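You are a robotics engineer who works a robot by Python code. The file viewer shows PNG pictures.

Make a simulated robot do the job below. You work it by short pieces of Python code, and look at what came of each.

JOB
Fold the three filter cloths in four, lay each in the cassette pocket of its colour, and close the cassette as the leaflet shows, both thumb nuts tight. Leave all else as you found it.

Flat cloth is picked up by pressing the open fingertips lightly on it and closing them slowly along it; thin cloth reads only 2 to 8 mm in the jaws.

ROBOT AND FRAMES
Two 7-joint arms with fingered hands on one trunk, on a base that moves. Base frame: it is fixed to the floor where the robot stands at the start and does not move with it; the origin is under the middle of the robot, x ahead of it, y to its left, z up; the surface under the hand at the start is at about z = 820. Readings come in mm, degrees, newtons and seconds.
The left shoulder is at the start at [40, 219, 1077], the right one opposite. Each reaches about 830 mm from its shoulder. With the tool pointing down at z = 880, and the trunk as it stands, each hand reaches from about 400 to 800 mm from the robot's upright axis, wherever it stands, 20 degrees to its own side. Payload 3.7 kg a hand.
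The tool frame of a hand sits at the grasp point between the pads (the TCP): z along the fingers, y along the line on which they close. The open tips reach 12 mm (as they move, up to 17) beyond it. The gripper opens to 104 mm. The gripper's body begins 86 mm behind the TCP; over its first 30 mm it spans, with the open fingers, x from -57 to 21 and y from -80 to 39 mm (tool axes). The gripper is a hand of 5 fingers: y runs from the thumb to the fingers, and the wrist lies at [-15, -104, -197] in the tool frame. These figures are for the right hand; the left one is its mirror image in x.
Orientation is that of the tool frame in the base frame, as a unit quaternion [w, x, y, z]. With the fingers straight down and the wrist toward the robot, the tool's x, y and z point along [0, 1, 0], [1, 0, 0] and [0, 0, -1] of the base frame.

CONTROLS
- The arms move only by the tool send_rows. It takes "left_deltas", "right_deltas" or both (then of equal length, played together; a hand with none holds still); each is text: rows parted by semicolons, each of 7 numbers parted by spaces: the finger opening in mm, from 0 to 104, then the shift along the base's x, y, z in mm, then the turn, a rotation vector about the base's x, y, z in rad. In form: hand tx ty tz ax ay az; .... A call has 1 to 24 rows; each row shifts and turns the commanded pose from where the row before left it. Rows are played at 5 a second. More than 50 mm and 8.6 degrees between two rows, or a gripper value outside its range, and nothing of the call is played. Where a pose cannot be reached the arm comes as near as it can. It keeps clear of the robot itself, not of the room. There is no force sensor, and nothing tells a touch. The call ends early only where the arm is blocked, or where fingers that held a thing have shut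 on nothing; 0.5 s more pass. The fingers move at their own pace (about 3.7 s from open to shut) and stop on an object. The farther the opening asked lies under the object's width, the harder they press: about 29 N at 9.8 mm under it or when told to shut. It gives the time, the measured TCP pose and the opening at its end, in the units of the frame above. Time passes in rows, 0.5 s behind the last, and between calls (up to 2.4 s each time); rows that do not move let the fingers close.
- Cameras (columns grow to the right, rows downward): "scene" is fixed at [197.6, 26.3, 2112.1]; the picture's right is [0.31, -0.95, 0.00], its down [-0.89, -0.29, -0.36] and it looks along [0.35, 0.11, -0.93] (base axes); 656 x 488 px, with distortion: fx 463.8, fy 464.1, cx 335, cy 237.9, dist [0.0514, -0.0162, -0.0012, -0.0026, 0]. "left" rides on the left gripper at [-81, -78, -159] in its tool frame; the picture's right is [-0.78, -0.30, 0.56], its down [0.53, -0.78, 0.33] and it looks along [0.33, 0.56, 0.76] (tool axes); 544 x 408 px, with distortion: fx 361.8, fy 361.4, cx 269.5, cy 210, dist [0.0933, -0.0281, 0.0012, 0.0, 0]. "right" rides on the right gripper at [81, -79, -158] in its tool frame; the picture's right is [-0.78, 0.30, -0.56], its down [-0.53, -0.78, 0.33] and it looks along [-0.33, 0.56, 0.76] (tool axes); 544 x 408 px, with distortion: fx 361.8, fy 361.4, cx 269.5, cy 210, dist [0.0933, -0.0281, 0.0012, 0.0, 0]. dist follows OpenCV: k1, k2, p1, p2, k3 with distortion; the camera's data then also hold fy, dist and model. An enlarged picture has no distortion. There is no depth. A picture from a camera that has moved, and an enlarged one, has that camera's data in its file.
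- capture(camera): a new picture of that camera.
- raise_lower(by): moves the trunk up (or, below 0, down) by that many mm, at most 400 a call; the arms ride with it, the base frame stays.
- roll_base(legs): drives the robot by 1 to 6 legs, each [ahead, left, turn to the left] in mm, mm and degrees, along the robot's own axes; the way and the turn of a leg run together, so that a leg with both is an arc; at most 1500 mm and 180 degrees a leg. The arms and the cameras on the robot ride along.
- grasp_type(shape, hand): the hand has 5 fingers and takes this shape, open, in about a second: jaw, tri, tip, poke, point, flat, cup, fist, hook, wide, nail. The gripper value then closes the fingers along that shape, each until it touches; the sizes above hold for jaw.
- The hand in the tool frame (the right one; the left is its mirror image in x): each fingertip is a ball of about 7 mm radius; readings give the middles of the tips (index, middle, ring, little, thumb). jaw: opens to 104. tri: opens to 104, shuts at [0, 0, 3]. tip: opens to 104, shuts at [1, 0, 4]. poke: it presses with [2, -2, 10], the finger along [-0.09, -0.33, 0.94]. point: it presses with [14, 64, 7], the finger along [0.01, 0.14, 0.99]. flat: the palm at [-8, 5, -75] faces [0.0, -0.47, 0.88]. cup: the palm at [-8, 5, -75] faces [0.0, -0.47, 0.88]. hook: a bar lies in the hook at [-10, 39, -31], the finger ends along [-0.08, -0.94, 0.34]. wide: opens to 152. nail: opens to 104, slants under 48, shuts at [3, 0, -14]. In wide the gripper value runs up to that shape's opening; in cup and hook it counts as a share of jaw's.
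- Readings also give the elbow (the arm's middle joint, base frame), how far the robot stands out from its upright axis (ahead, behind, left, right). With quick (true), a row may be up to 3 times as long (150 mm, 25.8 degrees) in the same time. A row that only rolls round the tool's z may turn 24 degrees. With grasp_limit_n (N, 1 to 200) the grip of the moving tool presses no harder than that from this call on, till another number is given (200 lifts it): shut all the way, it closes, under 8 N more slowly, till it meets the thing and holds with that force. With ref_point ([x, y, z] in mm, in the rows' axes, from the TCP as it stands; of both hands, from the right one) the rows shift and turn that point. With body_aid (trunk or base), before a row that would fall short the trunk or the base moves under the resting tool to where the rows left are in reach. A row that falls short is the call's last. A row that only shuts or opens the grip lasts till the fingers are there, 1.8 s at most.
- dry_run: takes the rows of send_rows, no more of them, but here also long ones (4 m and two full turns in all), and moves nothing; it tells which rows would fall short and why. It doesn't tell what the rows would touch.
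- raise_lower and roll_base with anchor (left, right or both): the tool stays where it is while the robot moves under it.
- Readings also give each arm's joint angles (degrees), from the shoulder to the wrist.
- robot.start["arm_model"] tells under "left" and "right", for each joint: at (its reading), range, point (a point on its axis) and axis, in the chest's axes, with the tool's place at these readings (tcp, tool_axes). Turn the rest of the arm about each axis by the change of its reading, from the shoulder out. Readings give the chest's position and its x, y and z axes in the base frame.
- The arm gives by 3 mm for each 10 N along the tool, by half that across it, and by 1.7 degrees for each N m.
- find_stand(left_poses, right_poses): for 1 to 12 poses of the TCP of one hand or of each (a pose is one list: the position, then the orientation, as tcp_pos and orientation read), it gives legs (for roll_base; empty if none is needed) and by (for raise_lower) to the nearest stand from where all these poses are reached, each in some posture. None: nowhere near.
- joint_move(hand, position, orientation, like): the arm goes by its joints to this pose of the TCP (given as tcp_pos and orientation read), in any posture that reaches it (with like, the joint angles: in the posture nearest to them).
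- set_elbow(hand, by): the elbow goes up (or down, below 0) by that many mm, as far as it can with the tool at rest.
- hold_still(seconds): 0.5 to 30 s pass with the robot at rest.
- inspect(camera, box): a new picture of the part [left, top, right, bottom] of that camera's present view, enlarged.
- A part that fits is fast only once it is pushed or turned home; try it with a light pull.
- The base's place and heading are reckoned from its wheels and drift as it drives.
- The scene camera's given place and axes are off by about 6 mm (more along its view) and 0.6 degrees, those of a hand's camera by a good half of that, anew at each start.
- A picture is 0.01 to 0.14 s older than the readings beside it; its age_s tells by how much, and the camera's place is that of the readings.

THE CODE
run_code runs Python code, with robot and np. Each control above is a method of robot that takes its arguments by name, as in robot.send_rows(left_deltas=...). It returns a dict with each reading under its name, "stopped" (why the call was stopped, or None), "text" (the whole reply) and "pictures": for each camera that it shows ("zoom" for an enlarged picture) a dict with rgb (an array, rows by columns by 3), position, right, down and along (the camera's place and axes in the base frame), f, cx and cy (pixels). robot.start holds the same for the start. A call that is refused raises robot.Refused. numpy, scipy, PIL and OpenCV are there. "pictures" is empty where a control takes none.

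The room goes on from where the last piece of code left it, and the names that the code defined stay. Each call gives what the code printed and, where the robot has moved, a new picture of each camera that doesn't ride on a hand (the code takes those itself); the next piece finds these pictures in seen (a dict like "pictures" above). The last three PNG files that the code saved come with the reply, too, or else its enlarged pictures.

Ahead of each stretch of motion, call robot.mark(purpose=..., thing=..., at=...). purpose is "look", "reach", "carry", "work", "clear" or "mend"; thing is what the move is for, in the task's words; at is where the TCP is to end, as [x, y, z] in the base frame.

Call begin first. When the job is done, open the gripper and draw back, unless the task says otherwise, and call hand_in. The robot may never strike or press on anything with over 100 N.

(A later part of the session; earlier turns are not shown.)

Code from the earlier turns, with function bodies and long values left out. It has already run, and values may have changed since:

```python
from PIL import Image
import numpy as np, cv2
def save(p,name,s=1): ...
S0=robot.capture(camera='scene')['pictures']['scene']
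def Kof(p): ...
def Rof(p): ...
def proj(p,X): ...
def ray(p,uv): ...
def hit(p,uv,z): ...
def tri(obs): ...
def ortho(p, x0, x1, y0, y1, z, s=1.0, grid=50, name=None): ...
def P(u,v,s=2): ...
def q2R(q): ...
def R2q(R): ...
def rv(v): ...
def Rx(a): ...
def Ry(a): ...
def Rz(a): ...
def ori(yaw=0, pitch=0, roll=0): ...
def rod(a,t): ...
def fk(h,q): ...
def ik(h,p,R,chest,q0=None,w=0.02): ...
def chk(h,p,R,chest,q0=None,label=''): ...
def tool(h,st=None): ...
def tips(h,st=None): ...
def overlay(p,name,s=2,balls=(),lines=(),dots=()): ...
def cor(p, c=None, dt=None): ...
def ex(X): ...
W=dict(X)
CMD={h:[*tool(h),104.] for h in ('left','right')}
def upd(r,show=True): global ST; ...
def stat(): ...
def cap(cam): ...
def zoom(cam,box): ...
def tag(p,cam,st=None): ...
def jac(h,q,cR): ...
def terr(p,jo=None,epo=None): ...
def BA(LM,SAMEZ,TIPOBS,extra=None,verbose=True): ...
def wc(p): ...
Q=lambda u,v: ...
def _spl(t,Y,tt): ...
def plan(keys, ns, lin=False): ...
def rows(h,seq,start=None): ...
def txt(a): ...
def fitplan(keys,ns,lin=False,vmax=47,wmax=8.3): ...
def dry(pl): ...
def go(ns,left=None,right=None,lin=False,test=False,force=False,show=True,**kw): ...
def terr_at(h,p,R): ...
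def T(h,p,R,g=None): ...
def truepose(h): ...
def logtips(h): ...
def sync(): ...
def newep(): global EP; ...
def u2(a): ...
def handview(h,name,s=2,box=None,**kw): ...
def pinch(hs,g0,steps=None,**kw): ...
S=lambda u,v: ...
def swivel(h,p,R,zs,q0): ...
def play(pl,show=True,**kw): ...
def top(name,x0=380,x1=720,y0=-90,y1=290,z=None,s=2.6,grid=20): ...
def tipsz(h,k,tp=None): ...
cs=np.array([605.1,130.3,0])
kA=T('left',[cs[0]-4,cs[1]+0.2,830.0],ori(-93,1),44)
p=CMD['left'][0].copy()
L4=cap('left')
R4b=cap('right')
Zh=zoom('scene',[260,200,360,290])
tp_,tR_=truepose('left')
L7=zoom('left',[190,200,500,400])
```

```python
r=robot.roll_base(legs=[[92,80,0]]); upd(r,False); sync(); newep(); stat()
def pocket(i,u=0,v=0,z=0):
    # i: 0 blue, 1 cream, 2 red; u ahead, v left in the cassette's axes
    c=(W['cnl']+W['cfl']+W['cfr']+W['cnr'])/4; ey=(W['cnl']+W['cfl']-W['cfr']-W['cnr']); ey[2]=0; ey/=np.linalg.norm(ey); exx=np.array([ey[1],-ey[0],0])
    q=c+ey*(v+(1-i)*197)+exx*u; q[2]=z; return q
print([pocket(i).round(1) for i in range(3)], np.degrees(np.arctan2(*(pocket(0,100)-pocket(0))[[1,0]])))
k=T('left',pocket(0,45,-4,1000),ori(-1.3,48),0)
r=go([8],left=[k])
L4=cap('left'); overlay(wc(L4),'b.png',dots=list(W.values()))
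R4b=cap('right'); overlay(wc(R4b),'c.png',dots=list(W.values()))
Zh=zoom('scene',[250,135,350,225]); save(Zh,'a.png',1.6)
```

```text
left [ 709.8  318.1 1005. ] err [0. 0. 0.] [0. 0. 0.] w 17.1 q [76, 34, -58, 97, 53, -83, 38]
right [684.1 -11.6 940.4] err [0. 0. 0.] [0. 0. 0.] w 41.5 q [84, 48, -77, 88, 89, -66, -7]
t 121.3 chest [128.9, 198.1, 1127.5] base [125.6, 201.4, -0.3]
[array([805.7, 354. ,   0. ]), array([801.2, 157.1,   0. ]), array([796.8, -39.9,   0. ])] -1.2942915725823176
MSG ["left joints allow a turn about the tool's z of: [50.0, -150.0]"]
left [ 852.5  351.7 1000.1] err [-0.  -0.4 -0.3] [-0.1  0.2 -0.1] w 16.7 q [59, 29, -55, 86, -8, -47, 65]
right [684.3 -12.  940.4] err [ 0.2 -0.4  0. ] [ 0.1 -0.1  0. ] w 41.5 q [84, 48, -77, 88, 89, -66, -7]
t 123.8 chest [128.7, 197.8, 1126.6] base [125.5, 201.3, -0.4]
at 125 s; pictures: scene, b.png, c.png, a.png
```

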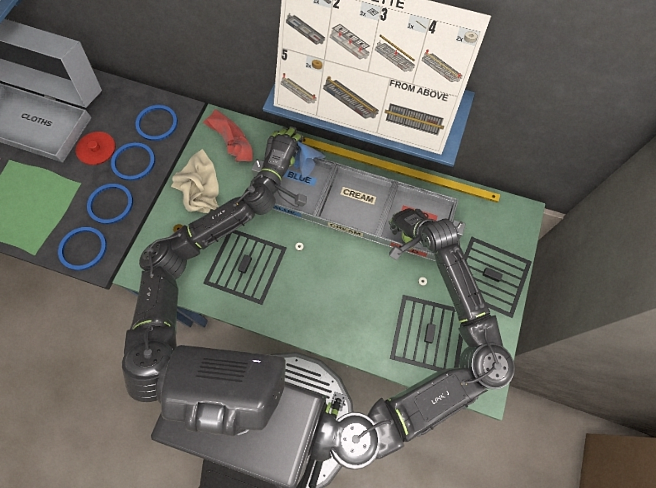

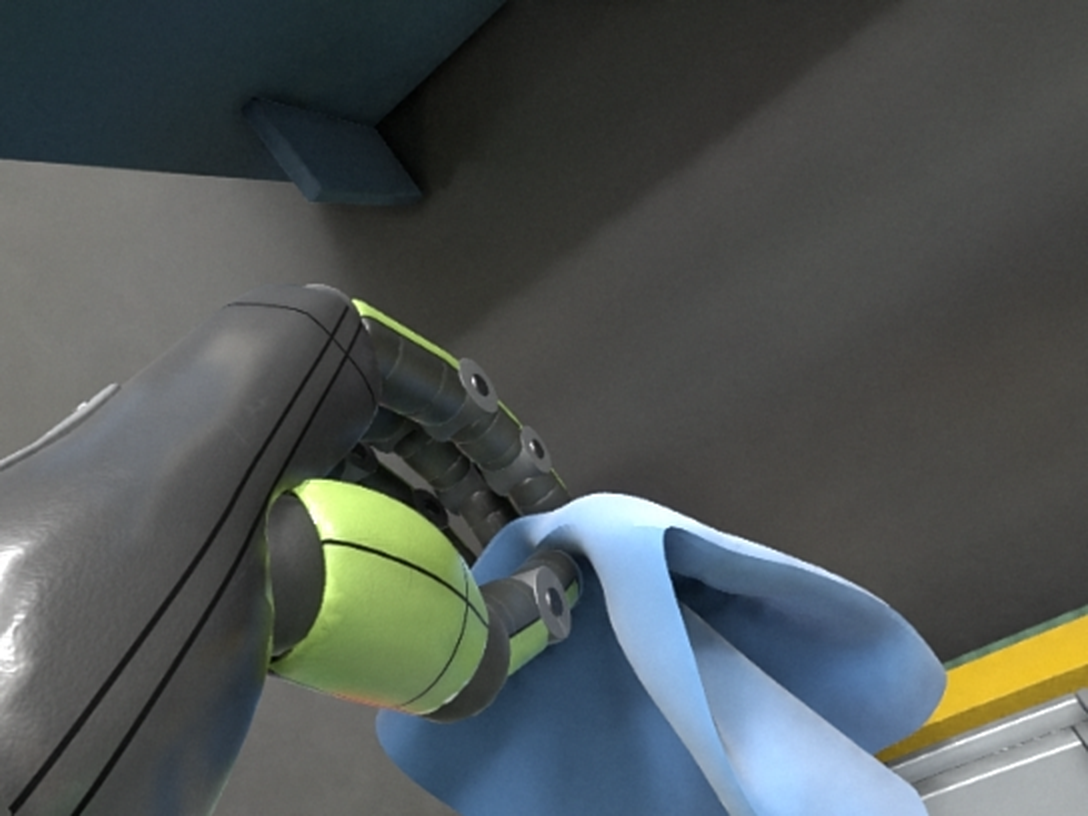

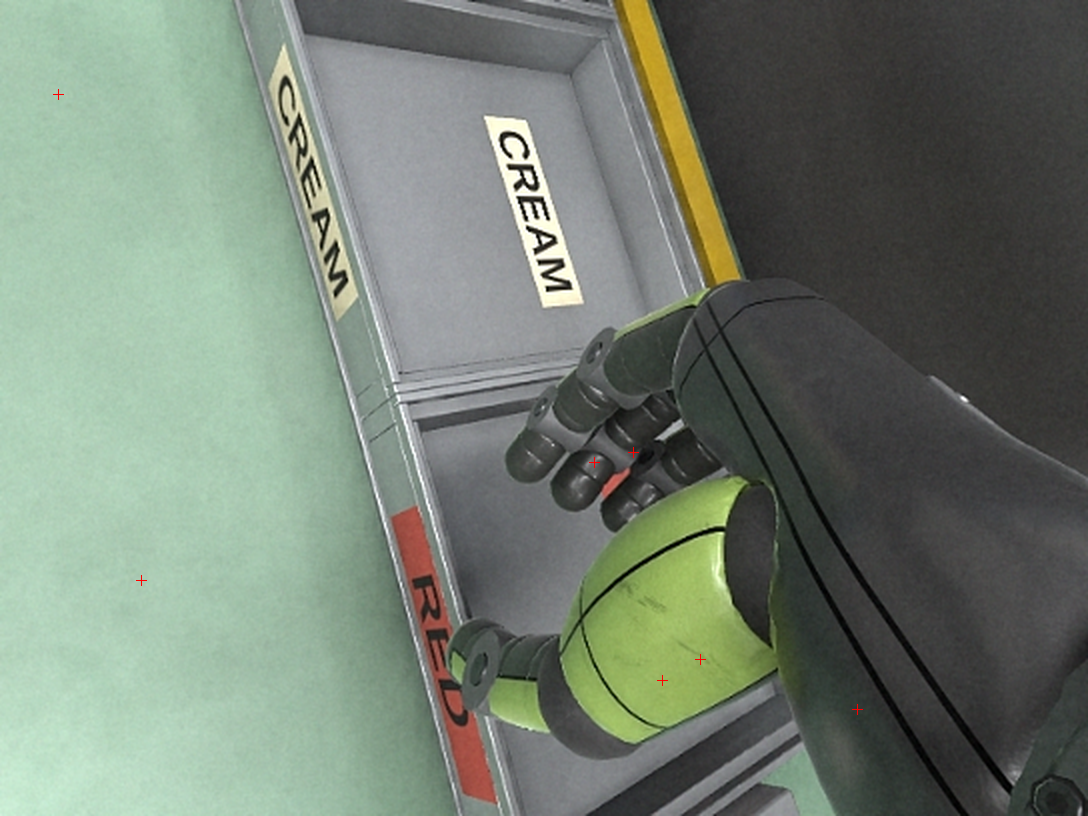

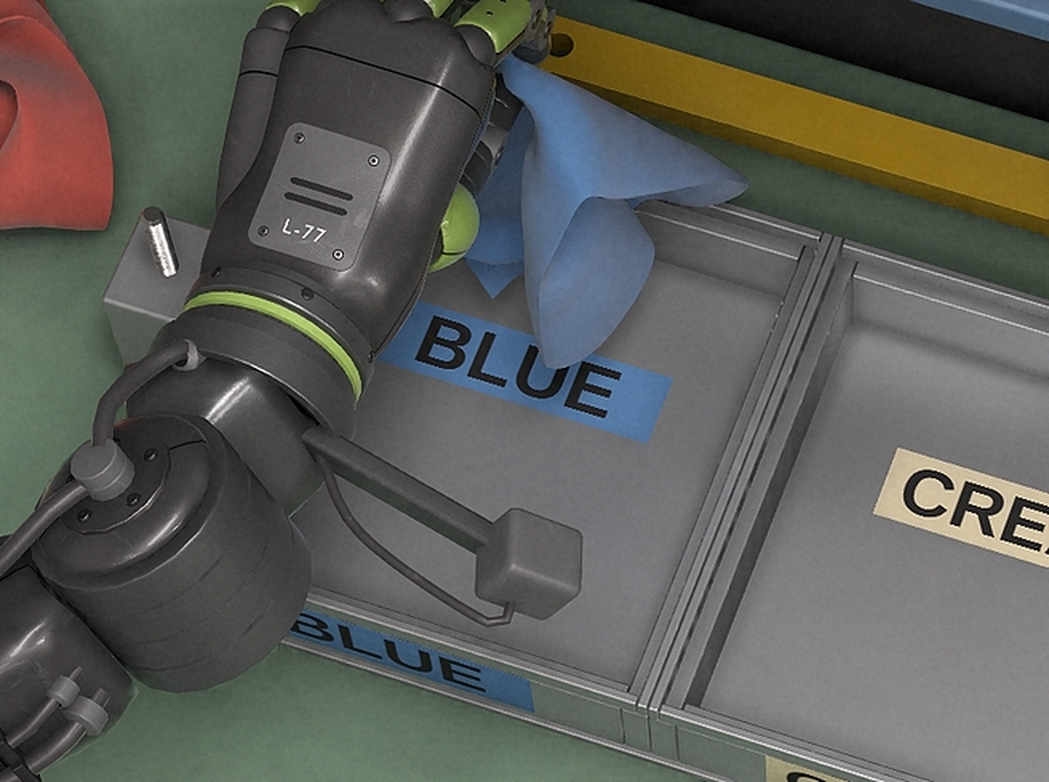

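```python
Image.fromarray(S0['rgb'][385:488,240:420]).resize((1080,618),Image.LANCZOS).save('a.png')
for u in [(330,445),(330,462),(330,455),(330,402)]: print(u,hit(wc(S0),u,815).round(0),hit(wc(S0),u,300).round(0),hit(wc(S0),u,1000).round(0))
save(zoom('scene',[140,320,400,488]),'b.png',1.6)
print(robot.find_stand(left_poses=[[858,350,852]+R2q(ori(-1.3,-20))])['text'])
print(robot.find_stand(left_poses=[[858,350,852]+R2q(ori(-1.3,-10))])['text'])
```

```text
(330, 445) [132.  21. 815.] [109.  19. 300.] [ 140.   21. 1000.]
(330, 462) [ 95.   8. 815.] [ 58.   2. 300.] [ 109.   11. 1000.]
(330, 455) [110.  13. 815.] [ 78.   9. 300.] [ 121.   15. 1000.]
(330, 402) [229.  53. 815.] [245.  64. 300.] [ 224.   49. 1000.]
legs: [[225.0, 0.0, 0.0]]
by: 0.0
legs: [[150.0, 0.0, 0.0]]
by: 0.0
at 125 s; pictures: scene, a.png, b.png
```

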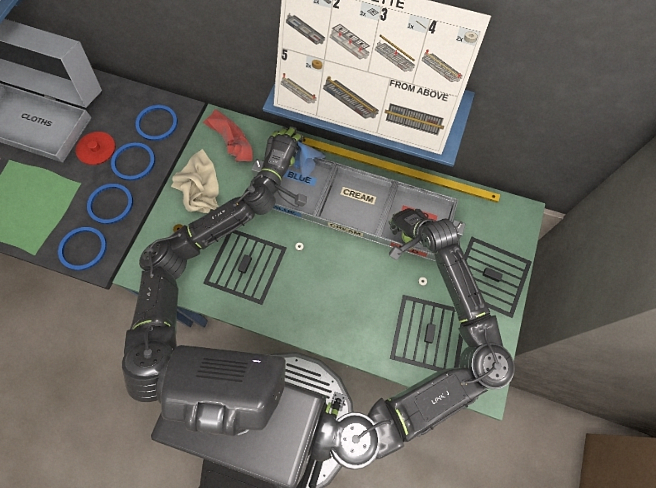

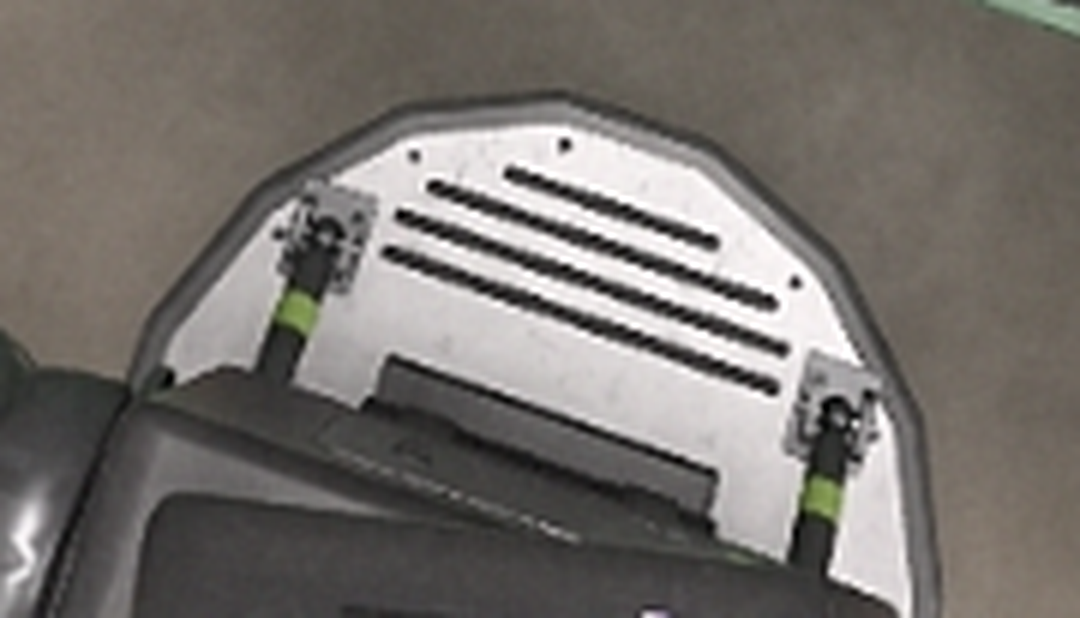

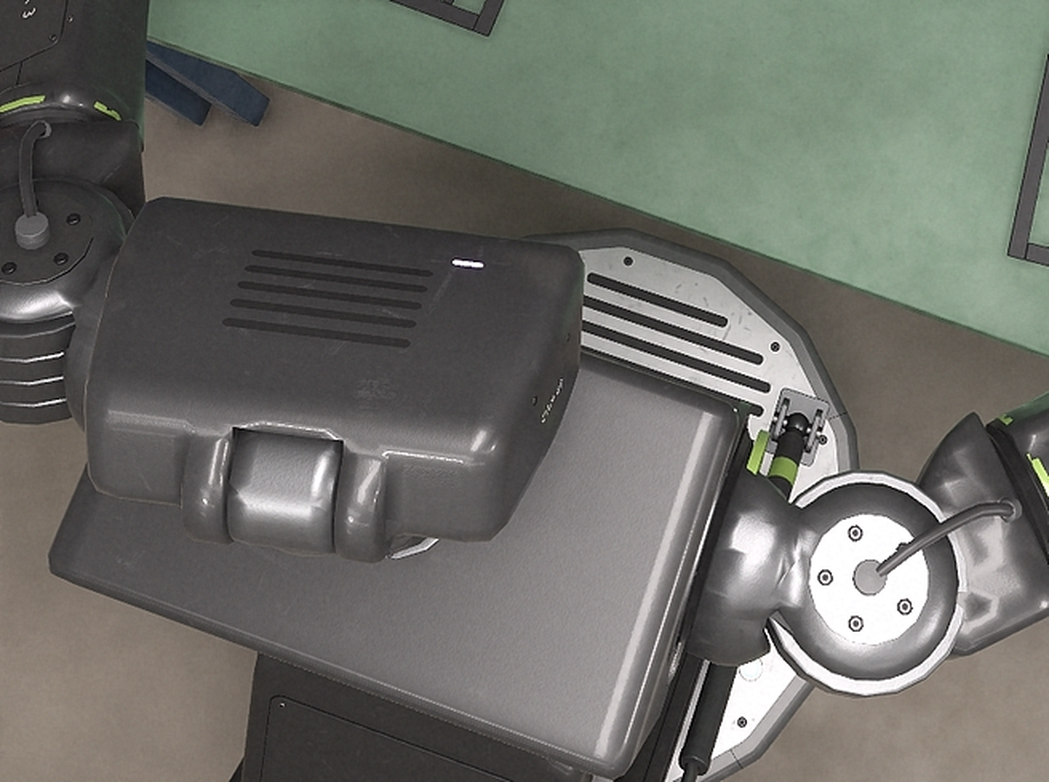

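```python
robot.mark(purpose='carry',thing='folded blue cloth',at=[858,352,852])
kl=[(np.array([690,362,1005.]),ori(-1.3,18),0),(np.array([570,368,975.]),ori(-1.3,-5),0),(np.array([600,366,915.]),ori(-1.3,-12),0),(np.array([690,360,892.]),ori(-1.3,-15),0)]
kr=[(np.array([620,-40,960.]),ori(30,0),41),(np.array([570,-60,980.]),ori(15,5,20),41),(None,None,41),(None,None,41)]
r=go([6,5,5,6],left=kl,right=kr); logtips('left')
L4=cap('left'); save(L4,'b.png',2)
Zh=zoom('scene',[230,170,340,280]); save(Zh,'a.png',1.6)
R4b=cap('right'); save(R4b,'c.png',2)
```

```text
MSG ["left joints allow a turn about the tool's z of: [90.0, -100.0]", "right joints allow a turn about the tool's z of: [150.0, -190.0]"]
left [689.4 359.7 891.9] err [-0.6 -0.3 -0.1] [0.  0.1 0.2] w 16.7 q [68, 32, -59, 86, 54, -91, 43]
right [570.  -60.7 979.3] err [ 0.  -0.7 -0.7] [-0.1  0.  -0. ] w 42.2 q [78, 81, -72, 119, 91, -50, 29]
t 130.1 chest [127.9, 197.1, 1126.9] base [125.5, 201.3, -0.4]
left jaw 16.7 [[-6.4, 10.8, 2.4], [11.0, 13.4, 3.1], [27.0, 9.5, 0.0], [43.0, 12.5, -12.0], [0.7, -8.2, 0.6]]
at 130 s; pictures: scene, b.png, a.png, c.png
```

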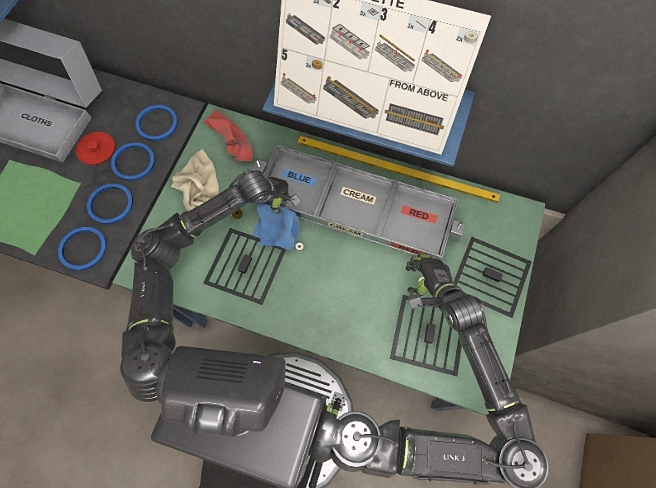

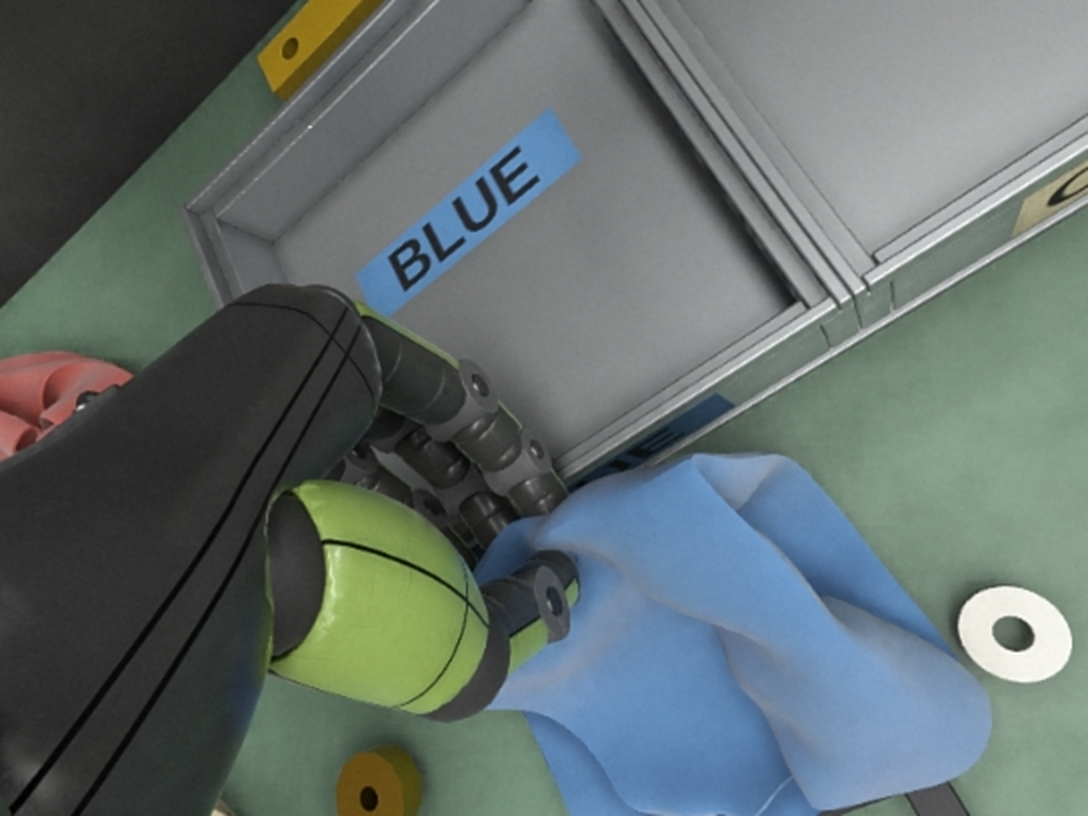

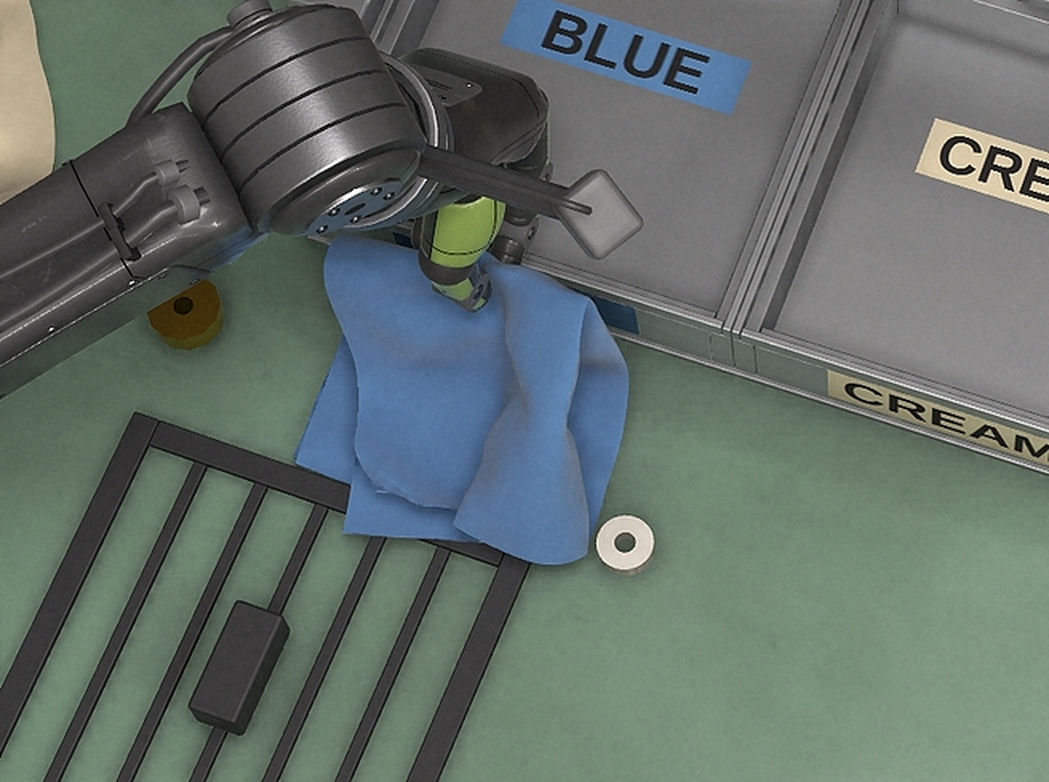

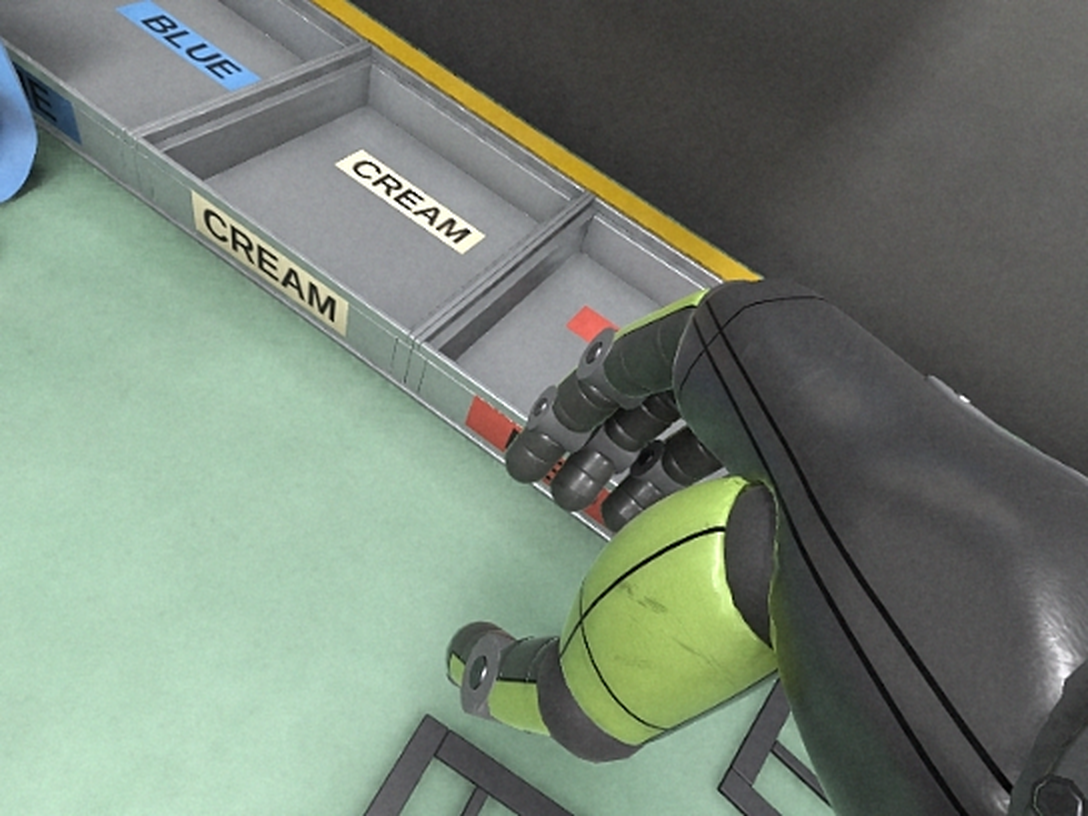

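```python
r=robot.roll_base(legs=[[83,0,0]]); upd(r,False); sync(); newep(); stat()
k=T('left',pocket(0,50,-5,851),ori(-1.3,-20),0); print(k[0])
r=go([4,5],left=[(k[0]+[-45,1,22],ori(-1.3,-18),0),k]); logtips('left')
L4=cap('left'); overlay(wc(L4),'b.png',dots=list(W.values()))
Zh=zoom('scene',[245,135,345,225]); save(Zh,'a.png',1.6)
```

```text
left [772.6 359.5 892.4] err [0. 0. 0.] [0. 0. 0.] w 16.7 q [68, 32, -59, 86, 54, -91, 43]
right [653.1 -61.2 979.3] err [0. 0. 0.] [0. 0. 0.] w 42.2 q [78, 81, -72, 120, 91, -50, 29]
t 132.0 chest [211.7, 196.6, 1127.0] base [208.2, 198.4, -0.2]
[857.45414076 350.54923822 851.2467288 ]
MSG ["left joints allow a turn about the tool's z of: [30.0, -40.0]"]
left [854.6 350.2 856.1] err [-2.9 -0.3  4.9] [-0.2 -0.8  0.1] w 10.8 q [74, 14, -60, 46, 53, -81, 25]
right [651.  -61.2 980.4] err [-2.1  0.   1.1] [ 0.1 -0.3  0. ] w 42.2 q [78, 81, -72, 119, 91, -50, 29]
t 134.3 chest [207.7, 196.0, 1127.0] base [207.7, 198.4, -0.2]
left jaw 10.8 [[-6.1, 10.5, 3.0], [9.5, 3.8, 1.5], [25.9, 8.8, 0.3], [43.4, 10.7, -12.1], [0.3, -9.1, 1.6]]
at 135 s; pictures: scene, b.png, a.png
```

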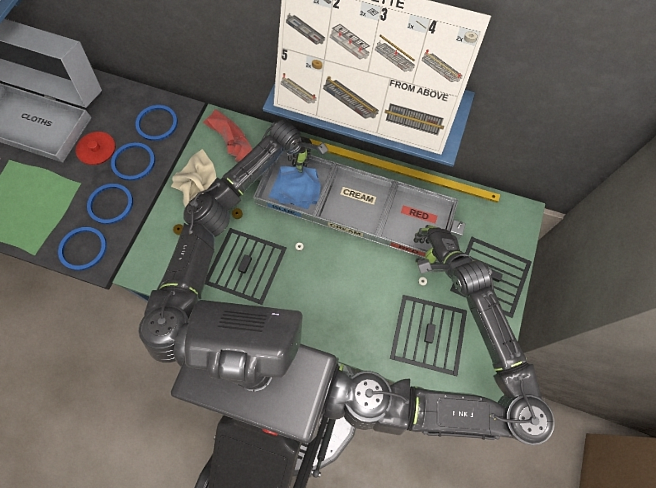

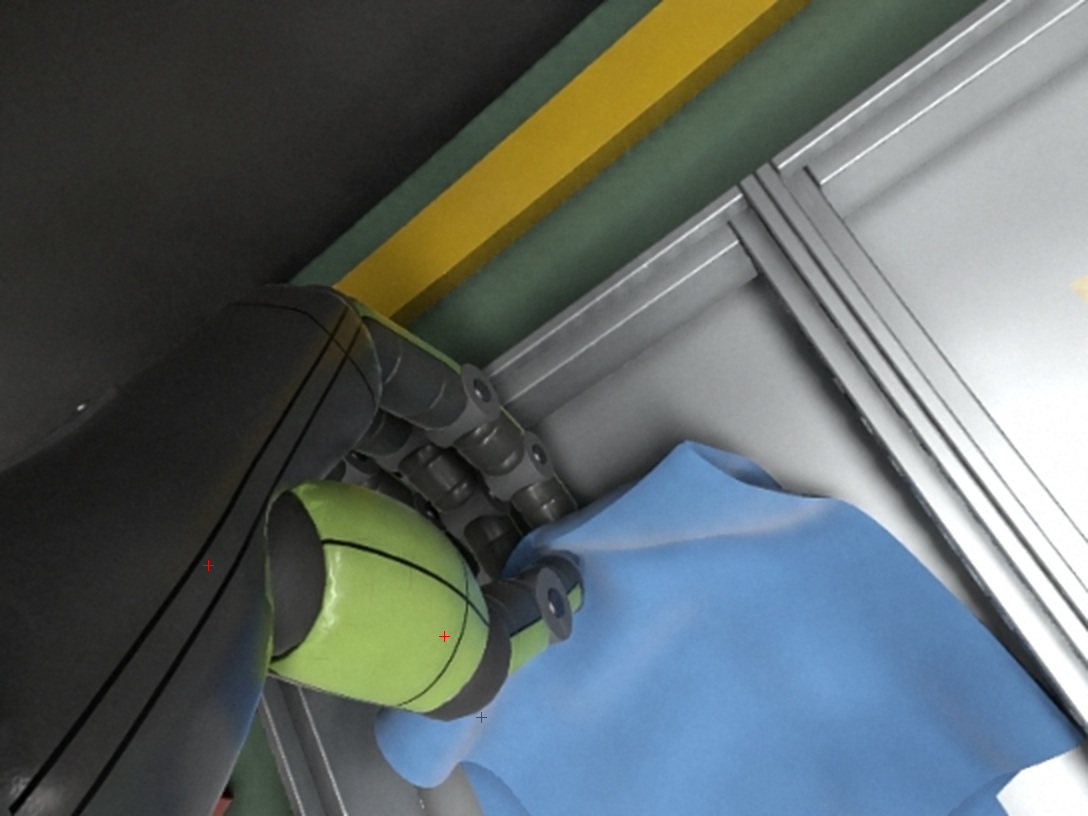

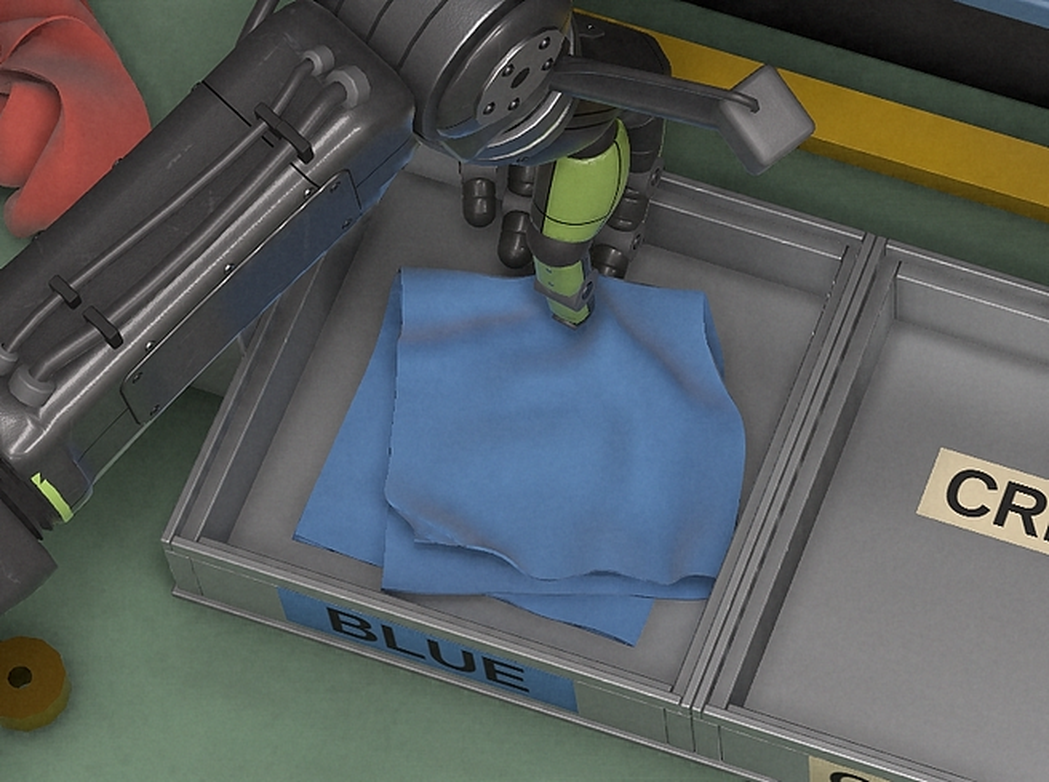

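```python
robot.mark(purpose='mend',thing='blue cloth second fold',at=[560,170,1120])
p=CMD['left'][0].copy()
r=go([3,5,6],left=[(np.array([840,352,878.]),ori(-1.3,-10),0),(np.array([805,354,935.]),ori(-1.3,15),0),(np.array([745,300,1060.]),ori(0,25),0)],
   right=[(None,None,30),(np.array([660,-20,985.]),ori(5,3,50),30),(np.array([670,60,985.]),ori(0,0,65),30)]); logtips('left')
r=robot.roll_base(legs=[[-170,-80,0]]); upd(r,False); sync(); newep(); stat()
L4=cap('left'); save(L4,'b.png',2)
Zh=zoom('scene',[270,210,390,310]); save(Zh,'a.png',1.6)
R6=cap('right'); overlay(wc(R6),'c.png',dots=list(W.values()))
```

```text
MSG ["left joints allow a turn about the tool's z of: [230.0, -100.0]", "right joints allow a turn about the tool's z of: [170.0, 0.0]"]
left [ 744.9  300.1 1059.3] err [-0.1  0.1 -0.7] [-0.2 -0.1  0. ] w 5.6 q [74, 33, -57, 121, 27, -98, 63]
right [669.6  60.6 985.5] err [-0.4  0.6  0.5] [-0.1  0.1 -0.2] w 30.4 q [68, 74, -79, 121, 92, -14, 60]
t 137.9 chest [211.0, 196.7, 1126.8] base [208.0, 198.4, -0.2]
left jaw 5.6 [[-6.7, 9.5, 4.0], [10.2, 7.4, 2.8], [26.5, 5.3, 0.1], [42.8, 7.3, -12.2], [-0.3, -7.1, 2.0]]
left [ 572.   221.3 1060.3] err [0. 0. 0.] [0. 0. 0.] w 5.6 q [74, 33, -57, 121, 27, -98, 63]
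right [497.6 -18.6 985.9] err [0. 0. 0.] [0. 0. 0.] w 30.4 q [68, 74, -79, 121, 92, -14, 60]
t 139.9 chest [38.9, 116.6, 1126.7] base [40.1, 119.1, 0.3]
at 141 s; pictures: scene, b.png, a.png, c.png
```

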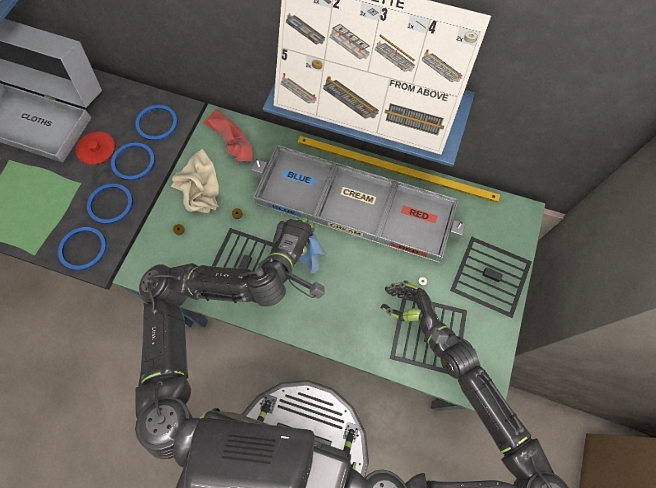

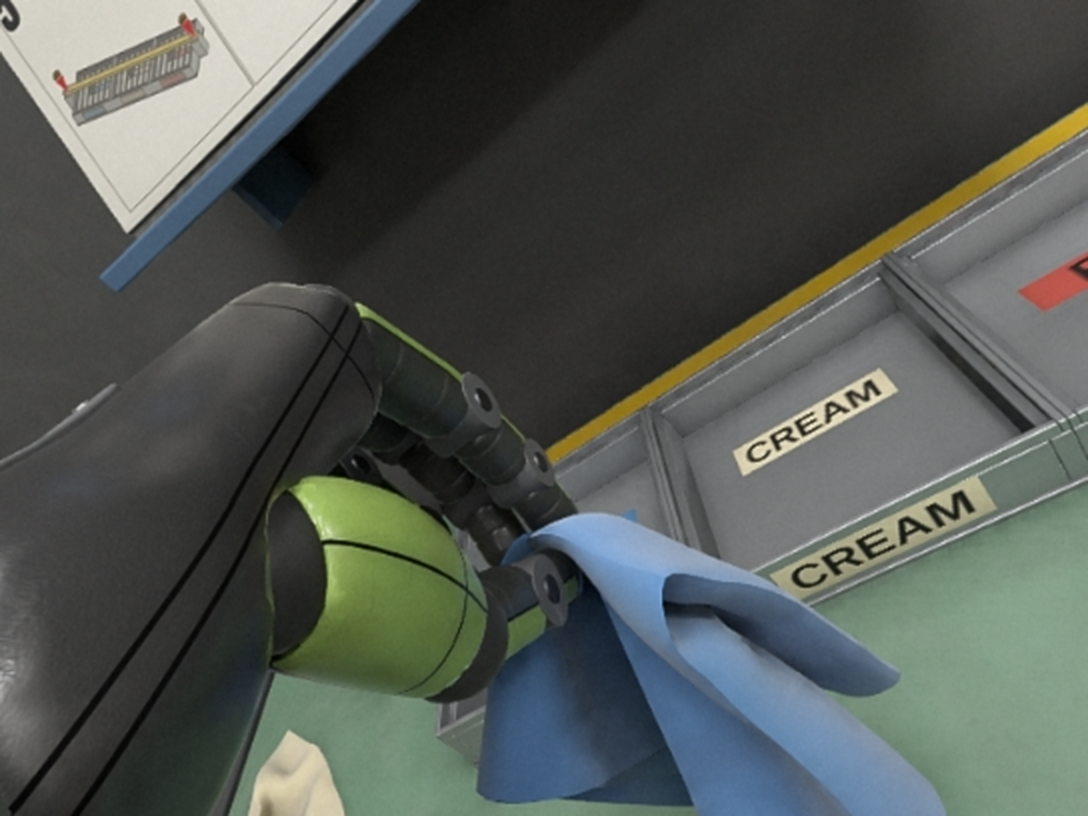

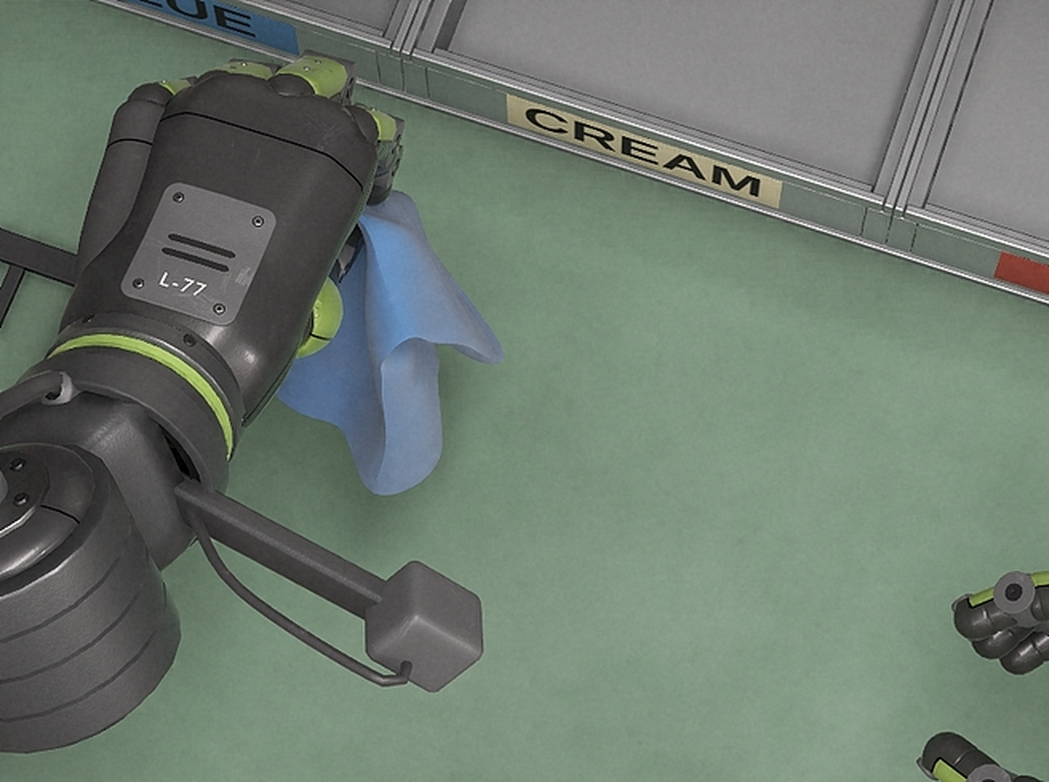

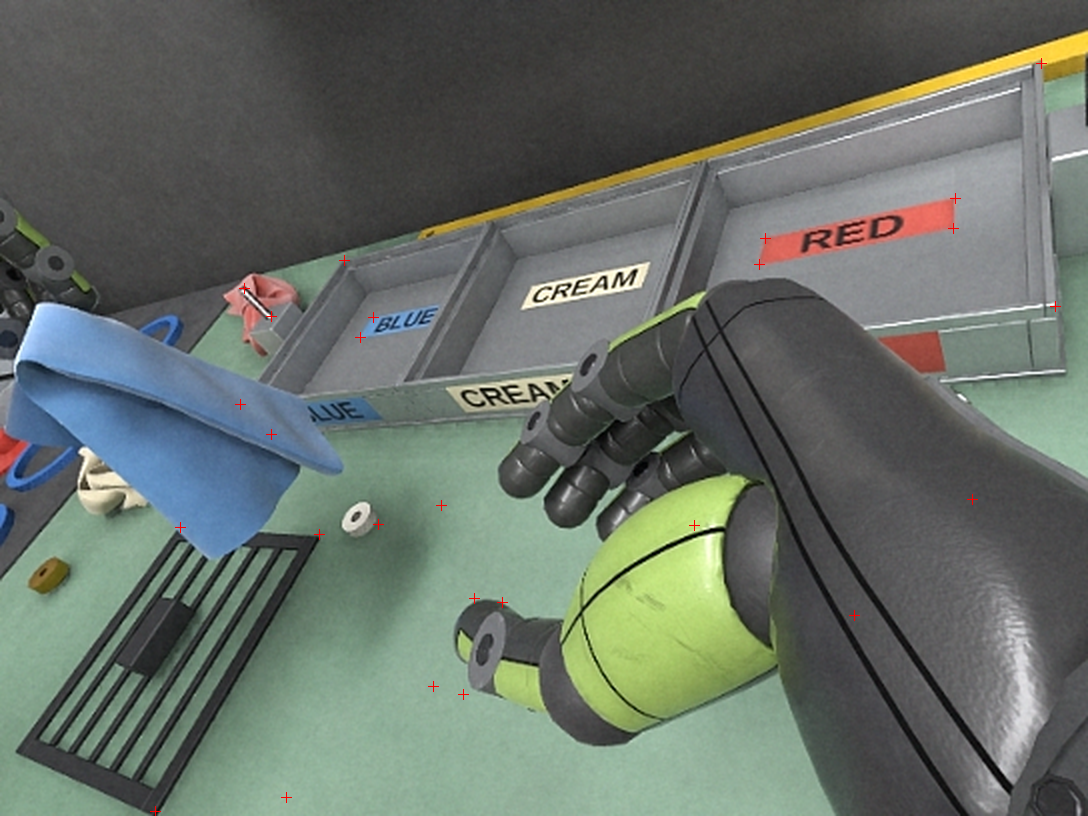

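```python
E1,res=tri([(wc(Zh),S(502,358)),(wc(R6),P(342,470)),(wc(L4),P(898,678))]); print(E1,res)
print(tri([(wc(Zh),S(385,493)),(wc(R6),P(213,559))]))
print(tri([(wc(Zh),S(410,338)),(wc(R6),P(18,360)),(wc(L4),P(668,574))]))
R7=zoom('right',[0,140,200,290]); save(R7,'a.png',1.8)
L7=zoom('left',[260,240,490,408]); save(L7,'b.png',1.8)
Zh2=zoom('scene',[295,228,345,278]); save(Zh2,'c.png',1.6)
```

```text
[579.9 172.4 926.2] [1.6 2.3 3.3]
(array([513.3, 193.8, 947.5]), array([1.1, 1.1]))
(array([ 532.5,  184. , 1063.5]), array([1.8, 2.6, 3.6]))
at 142 s; pictures: a.png, b.png, c.png
```

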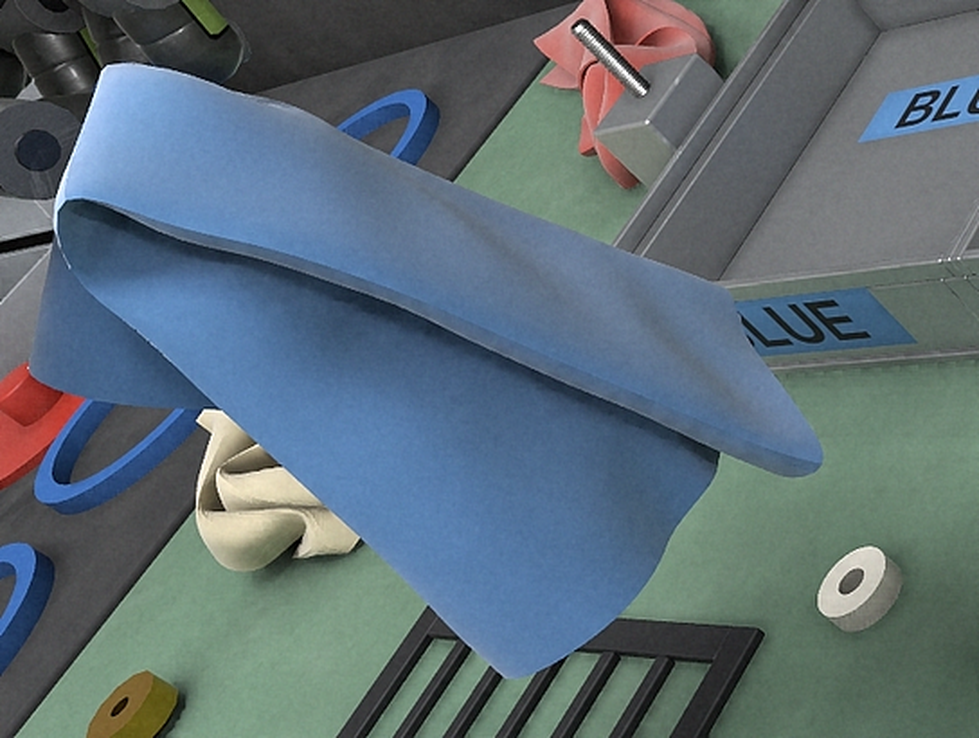

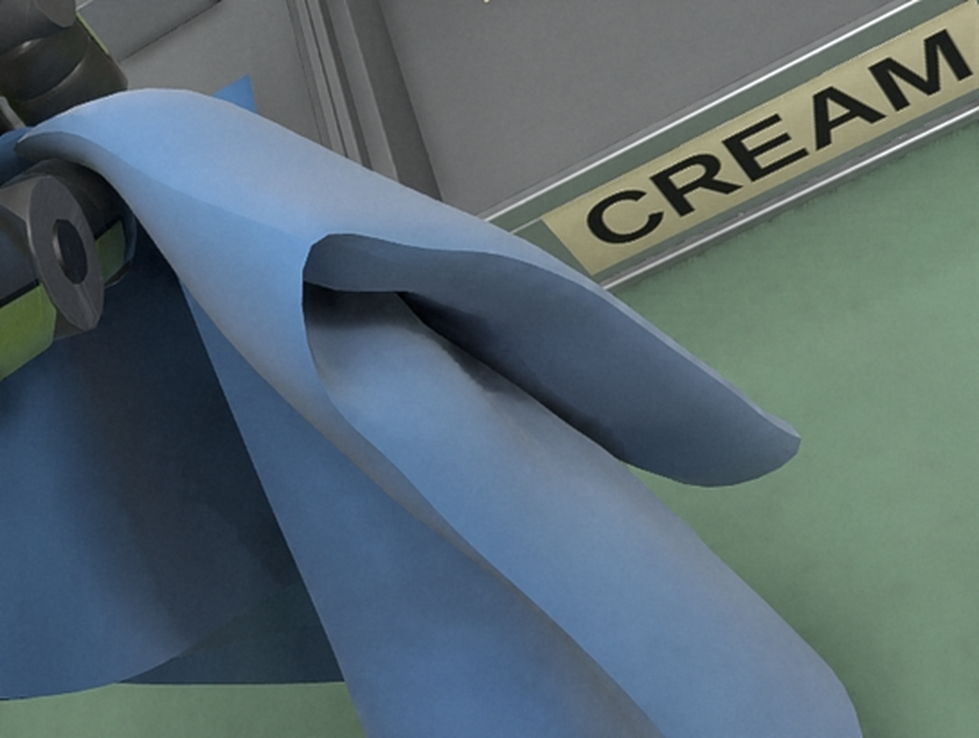

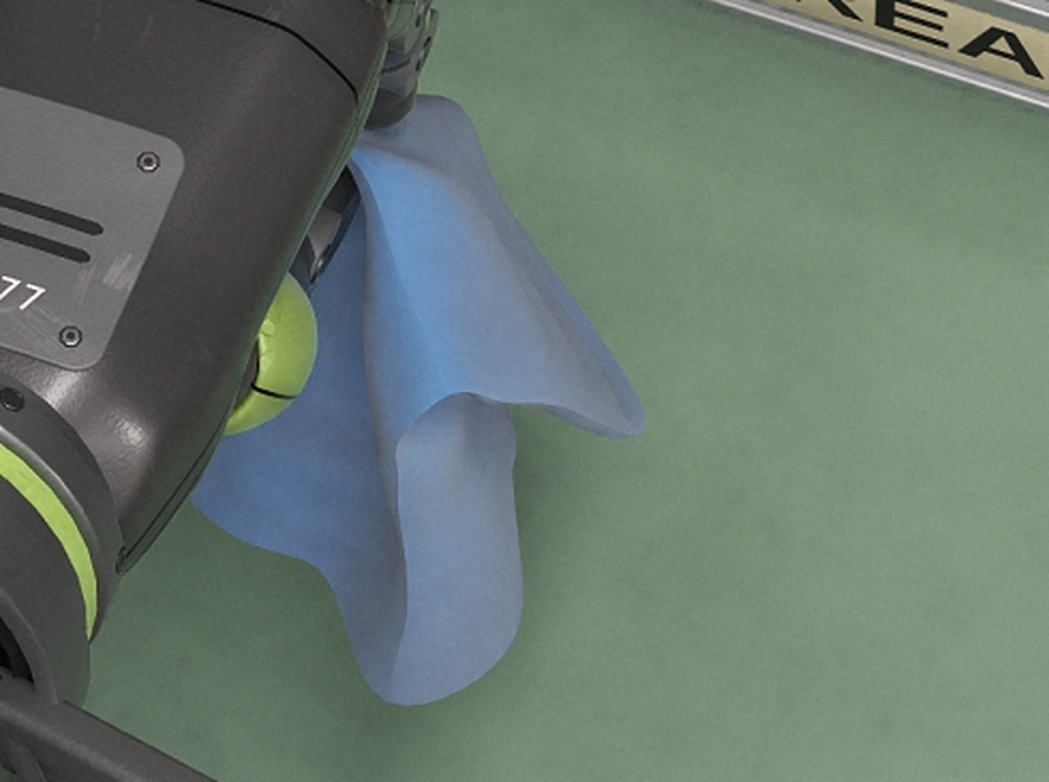

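```python
RB=ori(-18,0,68)
kB=T('right',[579,184,945],RB,24); print(kB[0])
zb=kB[1][:,2]
pl=go([6,4,6,8],right=[(kB[0]-55*zb*[1,1,0.2],kB[1],24),kB,(np.array([560,120,1050.]),ori(0,5,45),0),(np.array([560,60,1130.]),ori(0,15,15),0)],test=True)
robot.mark(purpose='mend',thing='blue cloth fold end',at=kB[0].round().tolist())
r=go([6,5],right=[(kB[0]-50*zb*[1,1,0.2],kB[1],24),kB])
R8=handview('right','a.png',box=[170,180,370,380],s=1.6)
Zh2=zoom('scene',[295,228,365,285]); 
tp_,tR_=truepose('right'); overlay(wc(Zh2),'b.png',s=1.6,balls=[(tp_+tR_@t,7) for t in R8['tips']],dots=[E1])
```

```text
[580.78193484 181.96080914 939.7146849 ]
test 24 rows: every row is in reach
MSG ["right joints allow a turn about the tool's z of: [130.0, -340.0]"]
left [ 573.3  223.2 1059.3] err [ 1.3  1.9 -1. ] [-0.1 -0.1 -0. ] w 5.6 q [74, 33, -57, 121, 27, -98, 63]
right [582.1 182.6 939.4] err [ 1.3  0.6 -0.3] [-0.2  0.2  0. ] w 25.1 q [46, 25, -60, 108, 8, -49, 121]
t 145.6 chest [40.3, 118.5, 1126.9] base [40.1, 119.1, 0.3]
at 146 s; pictures: scene, a.png, b.png
```

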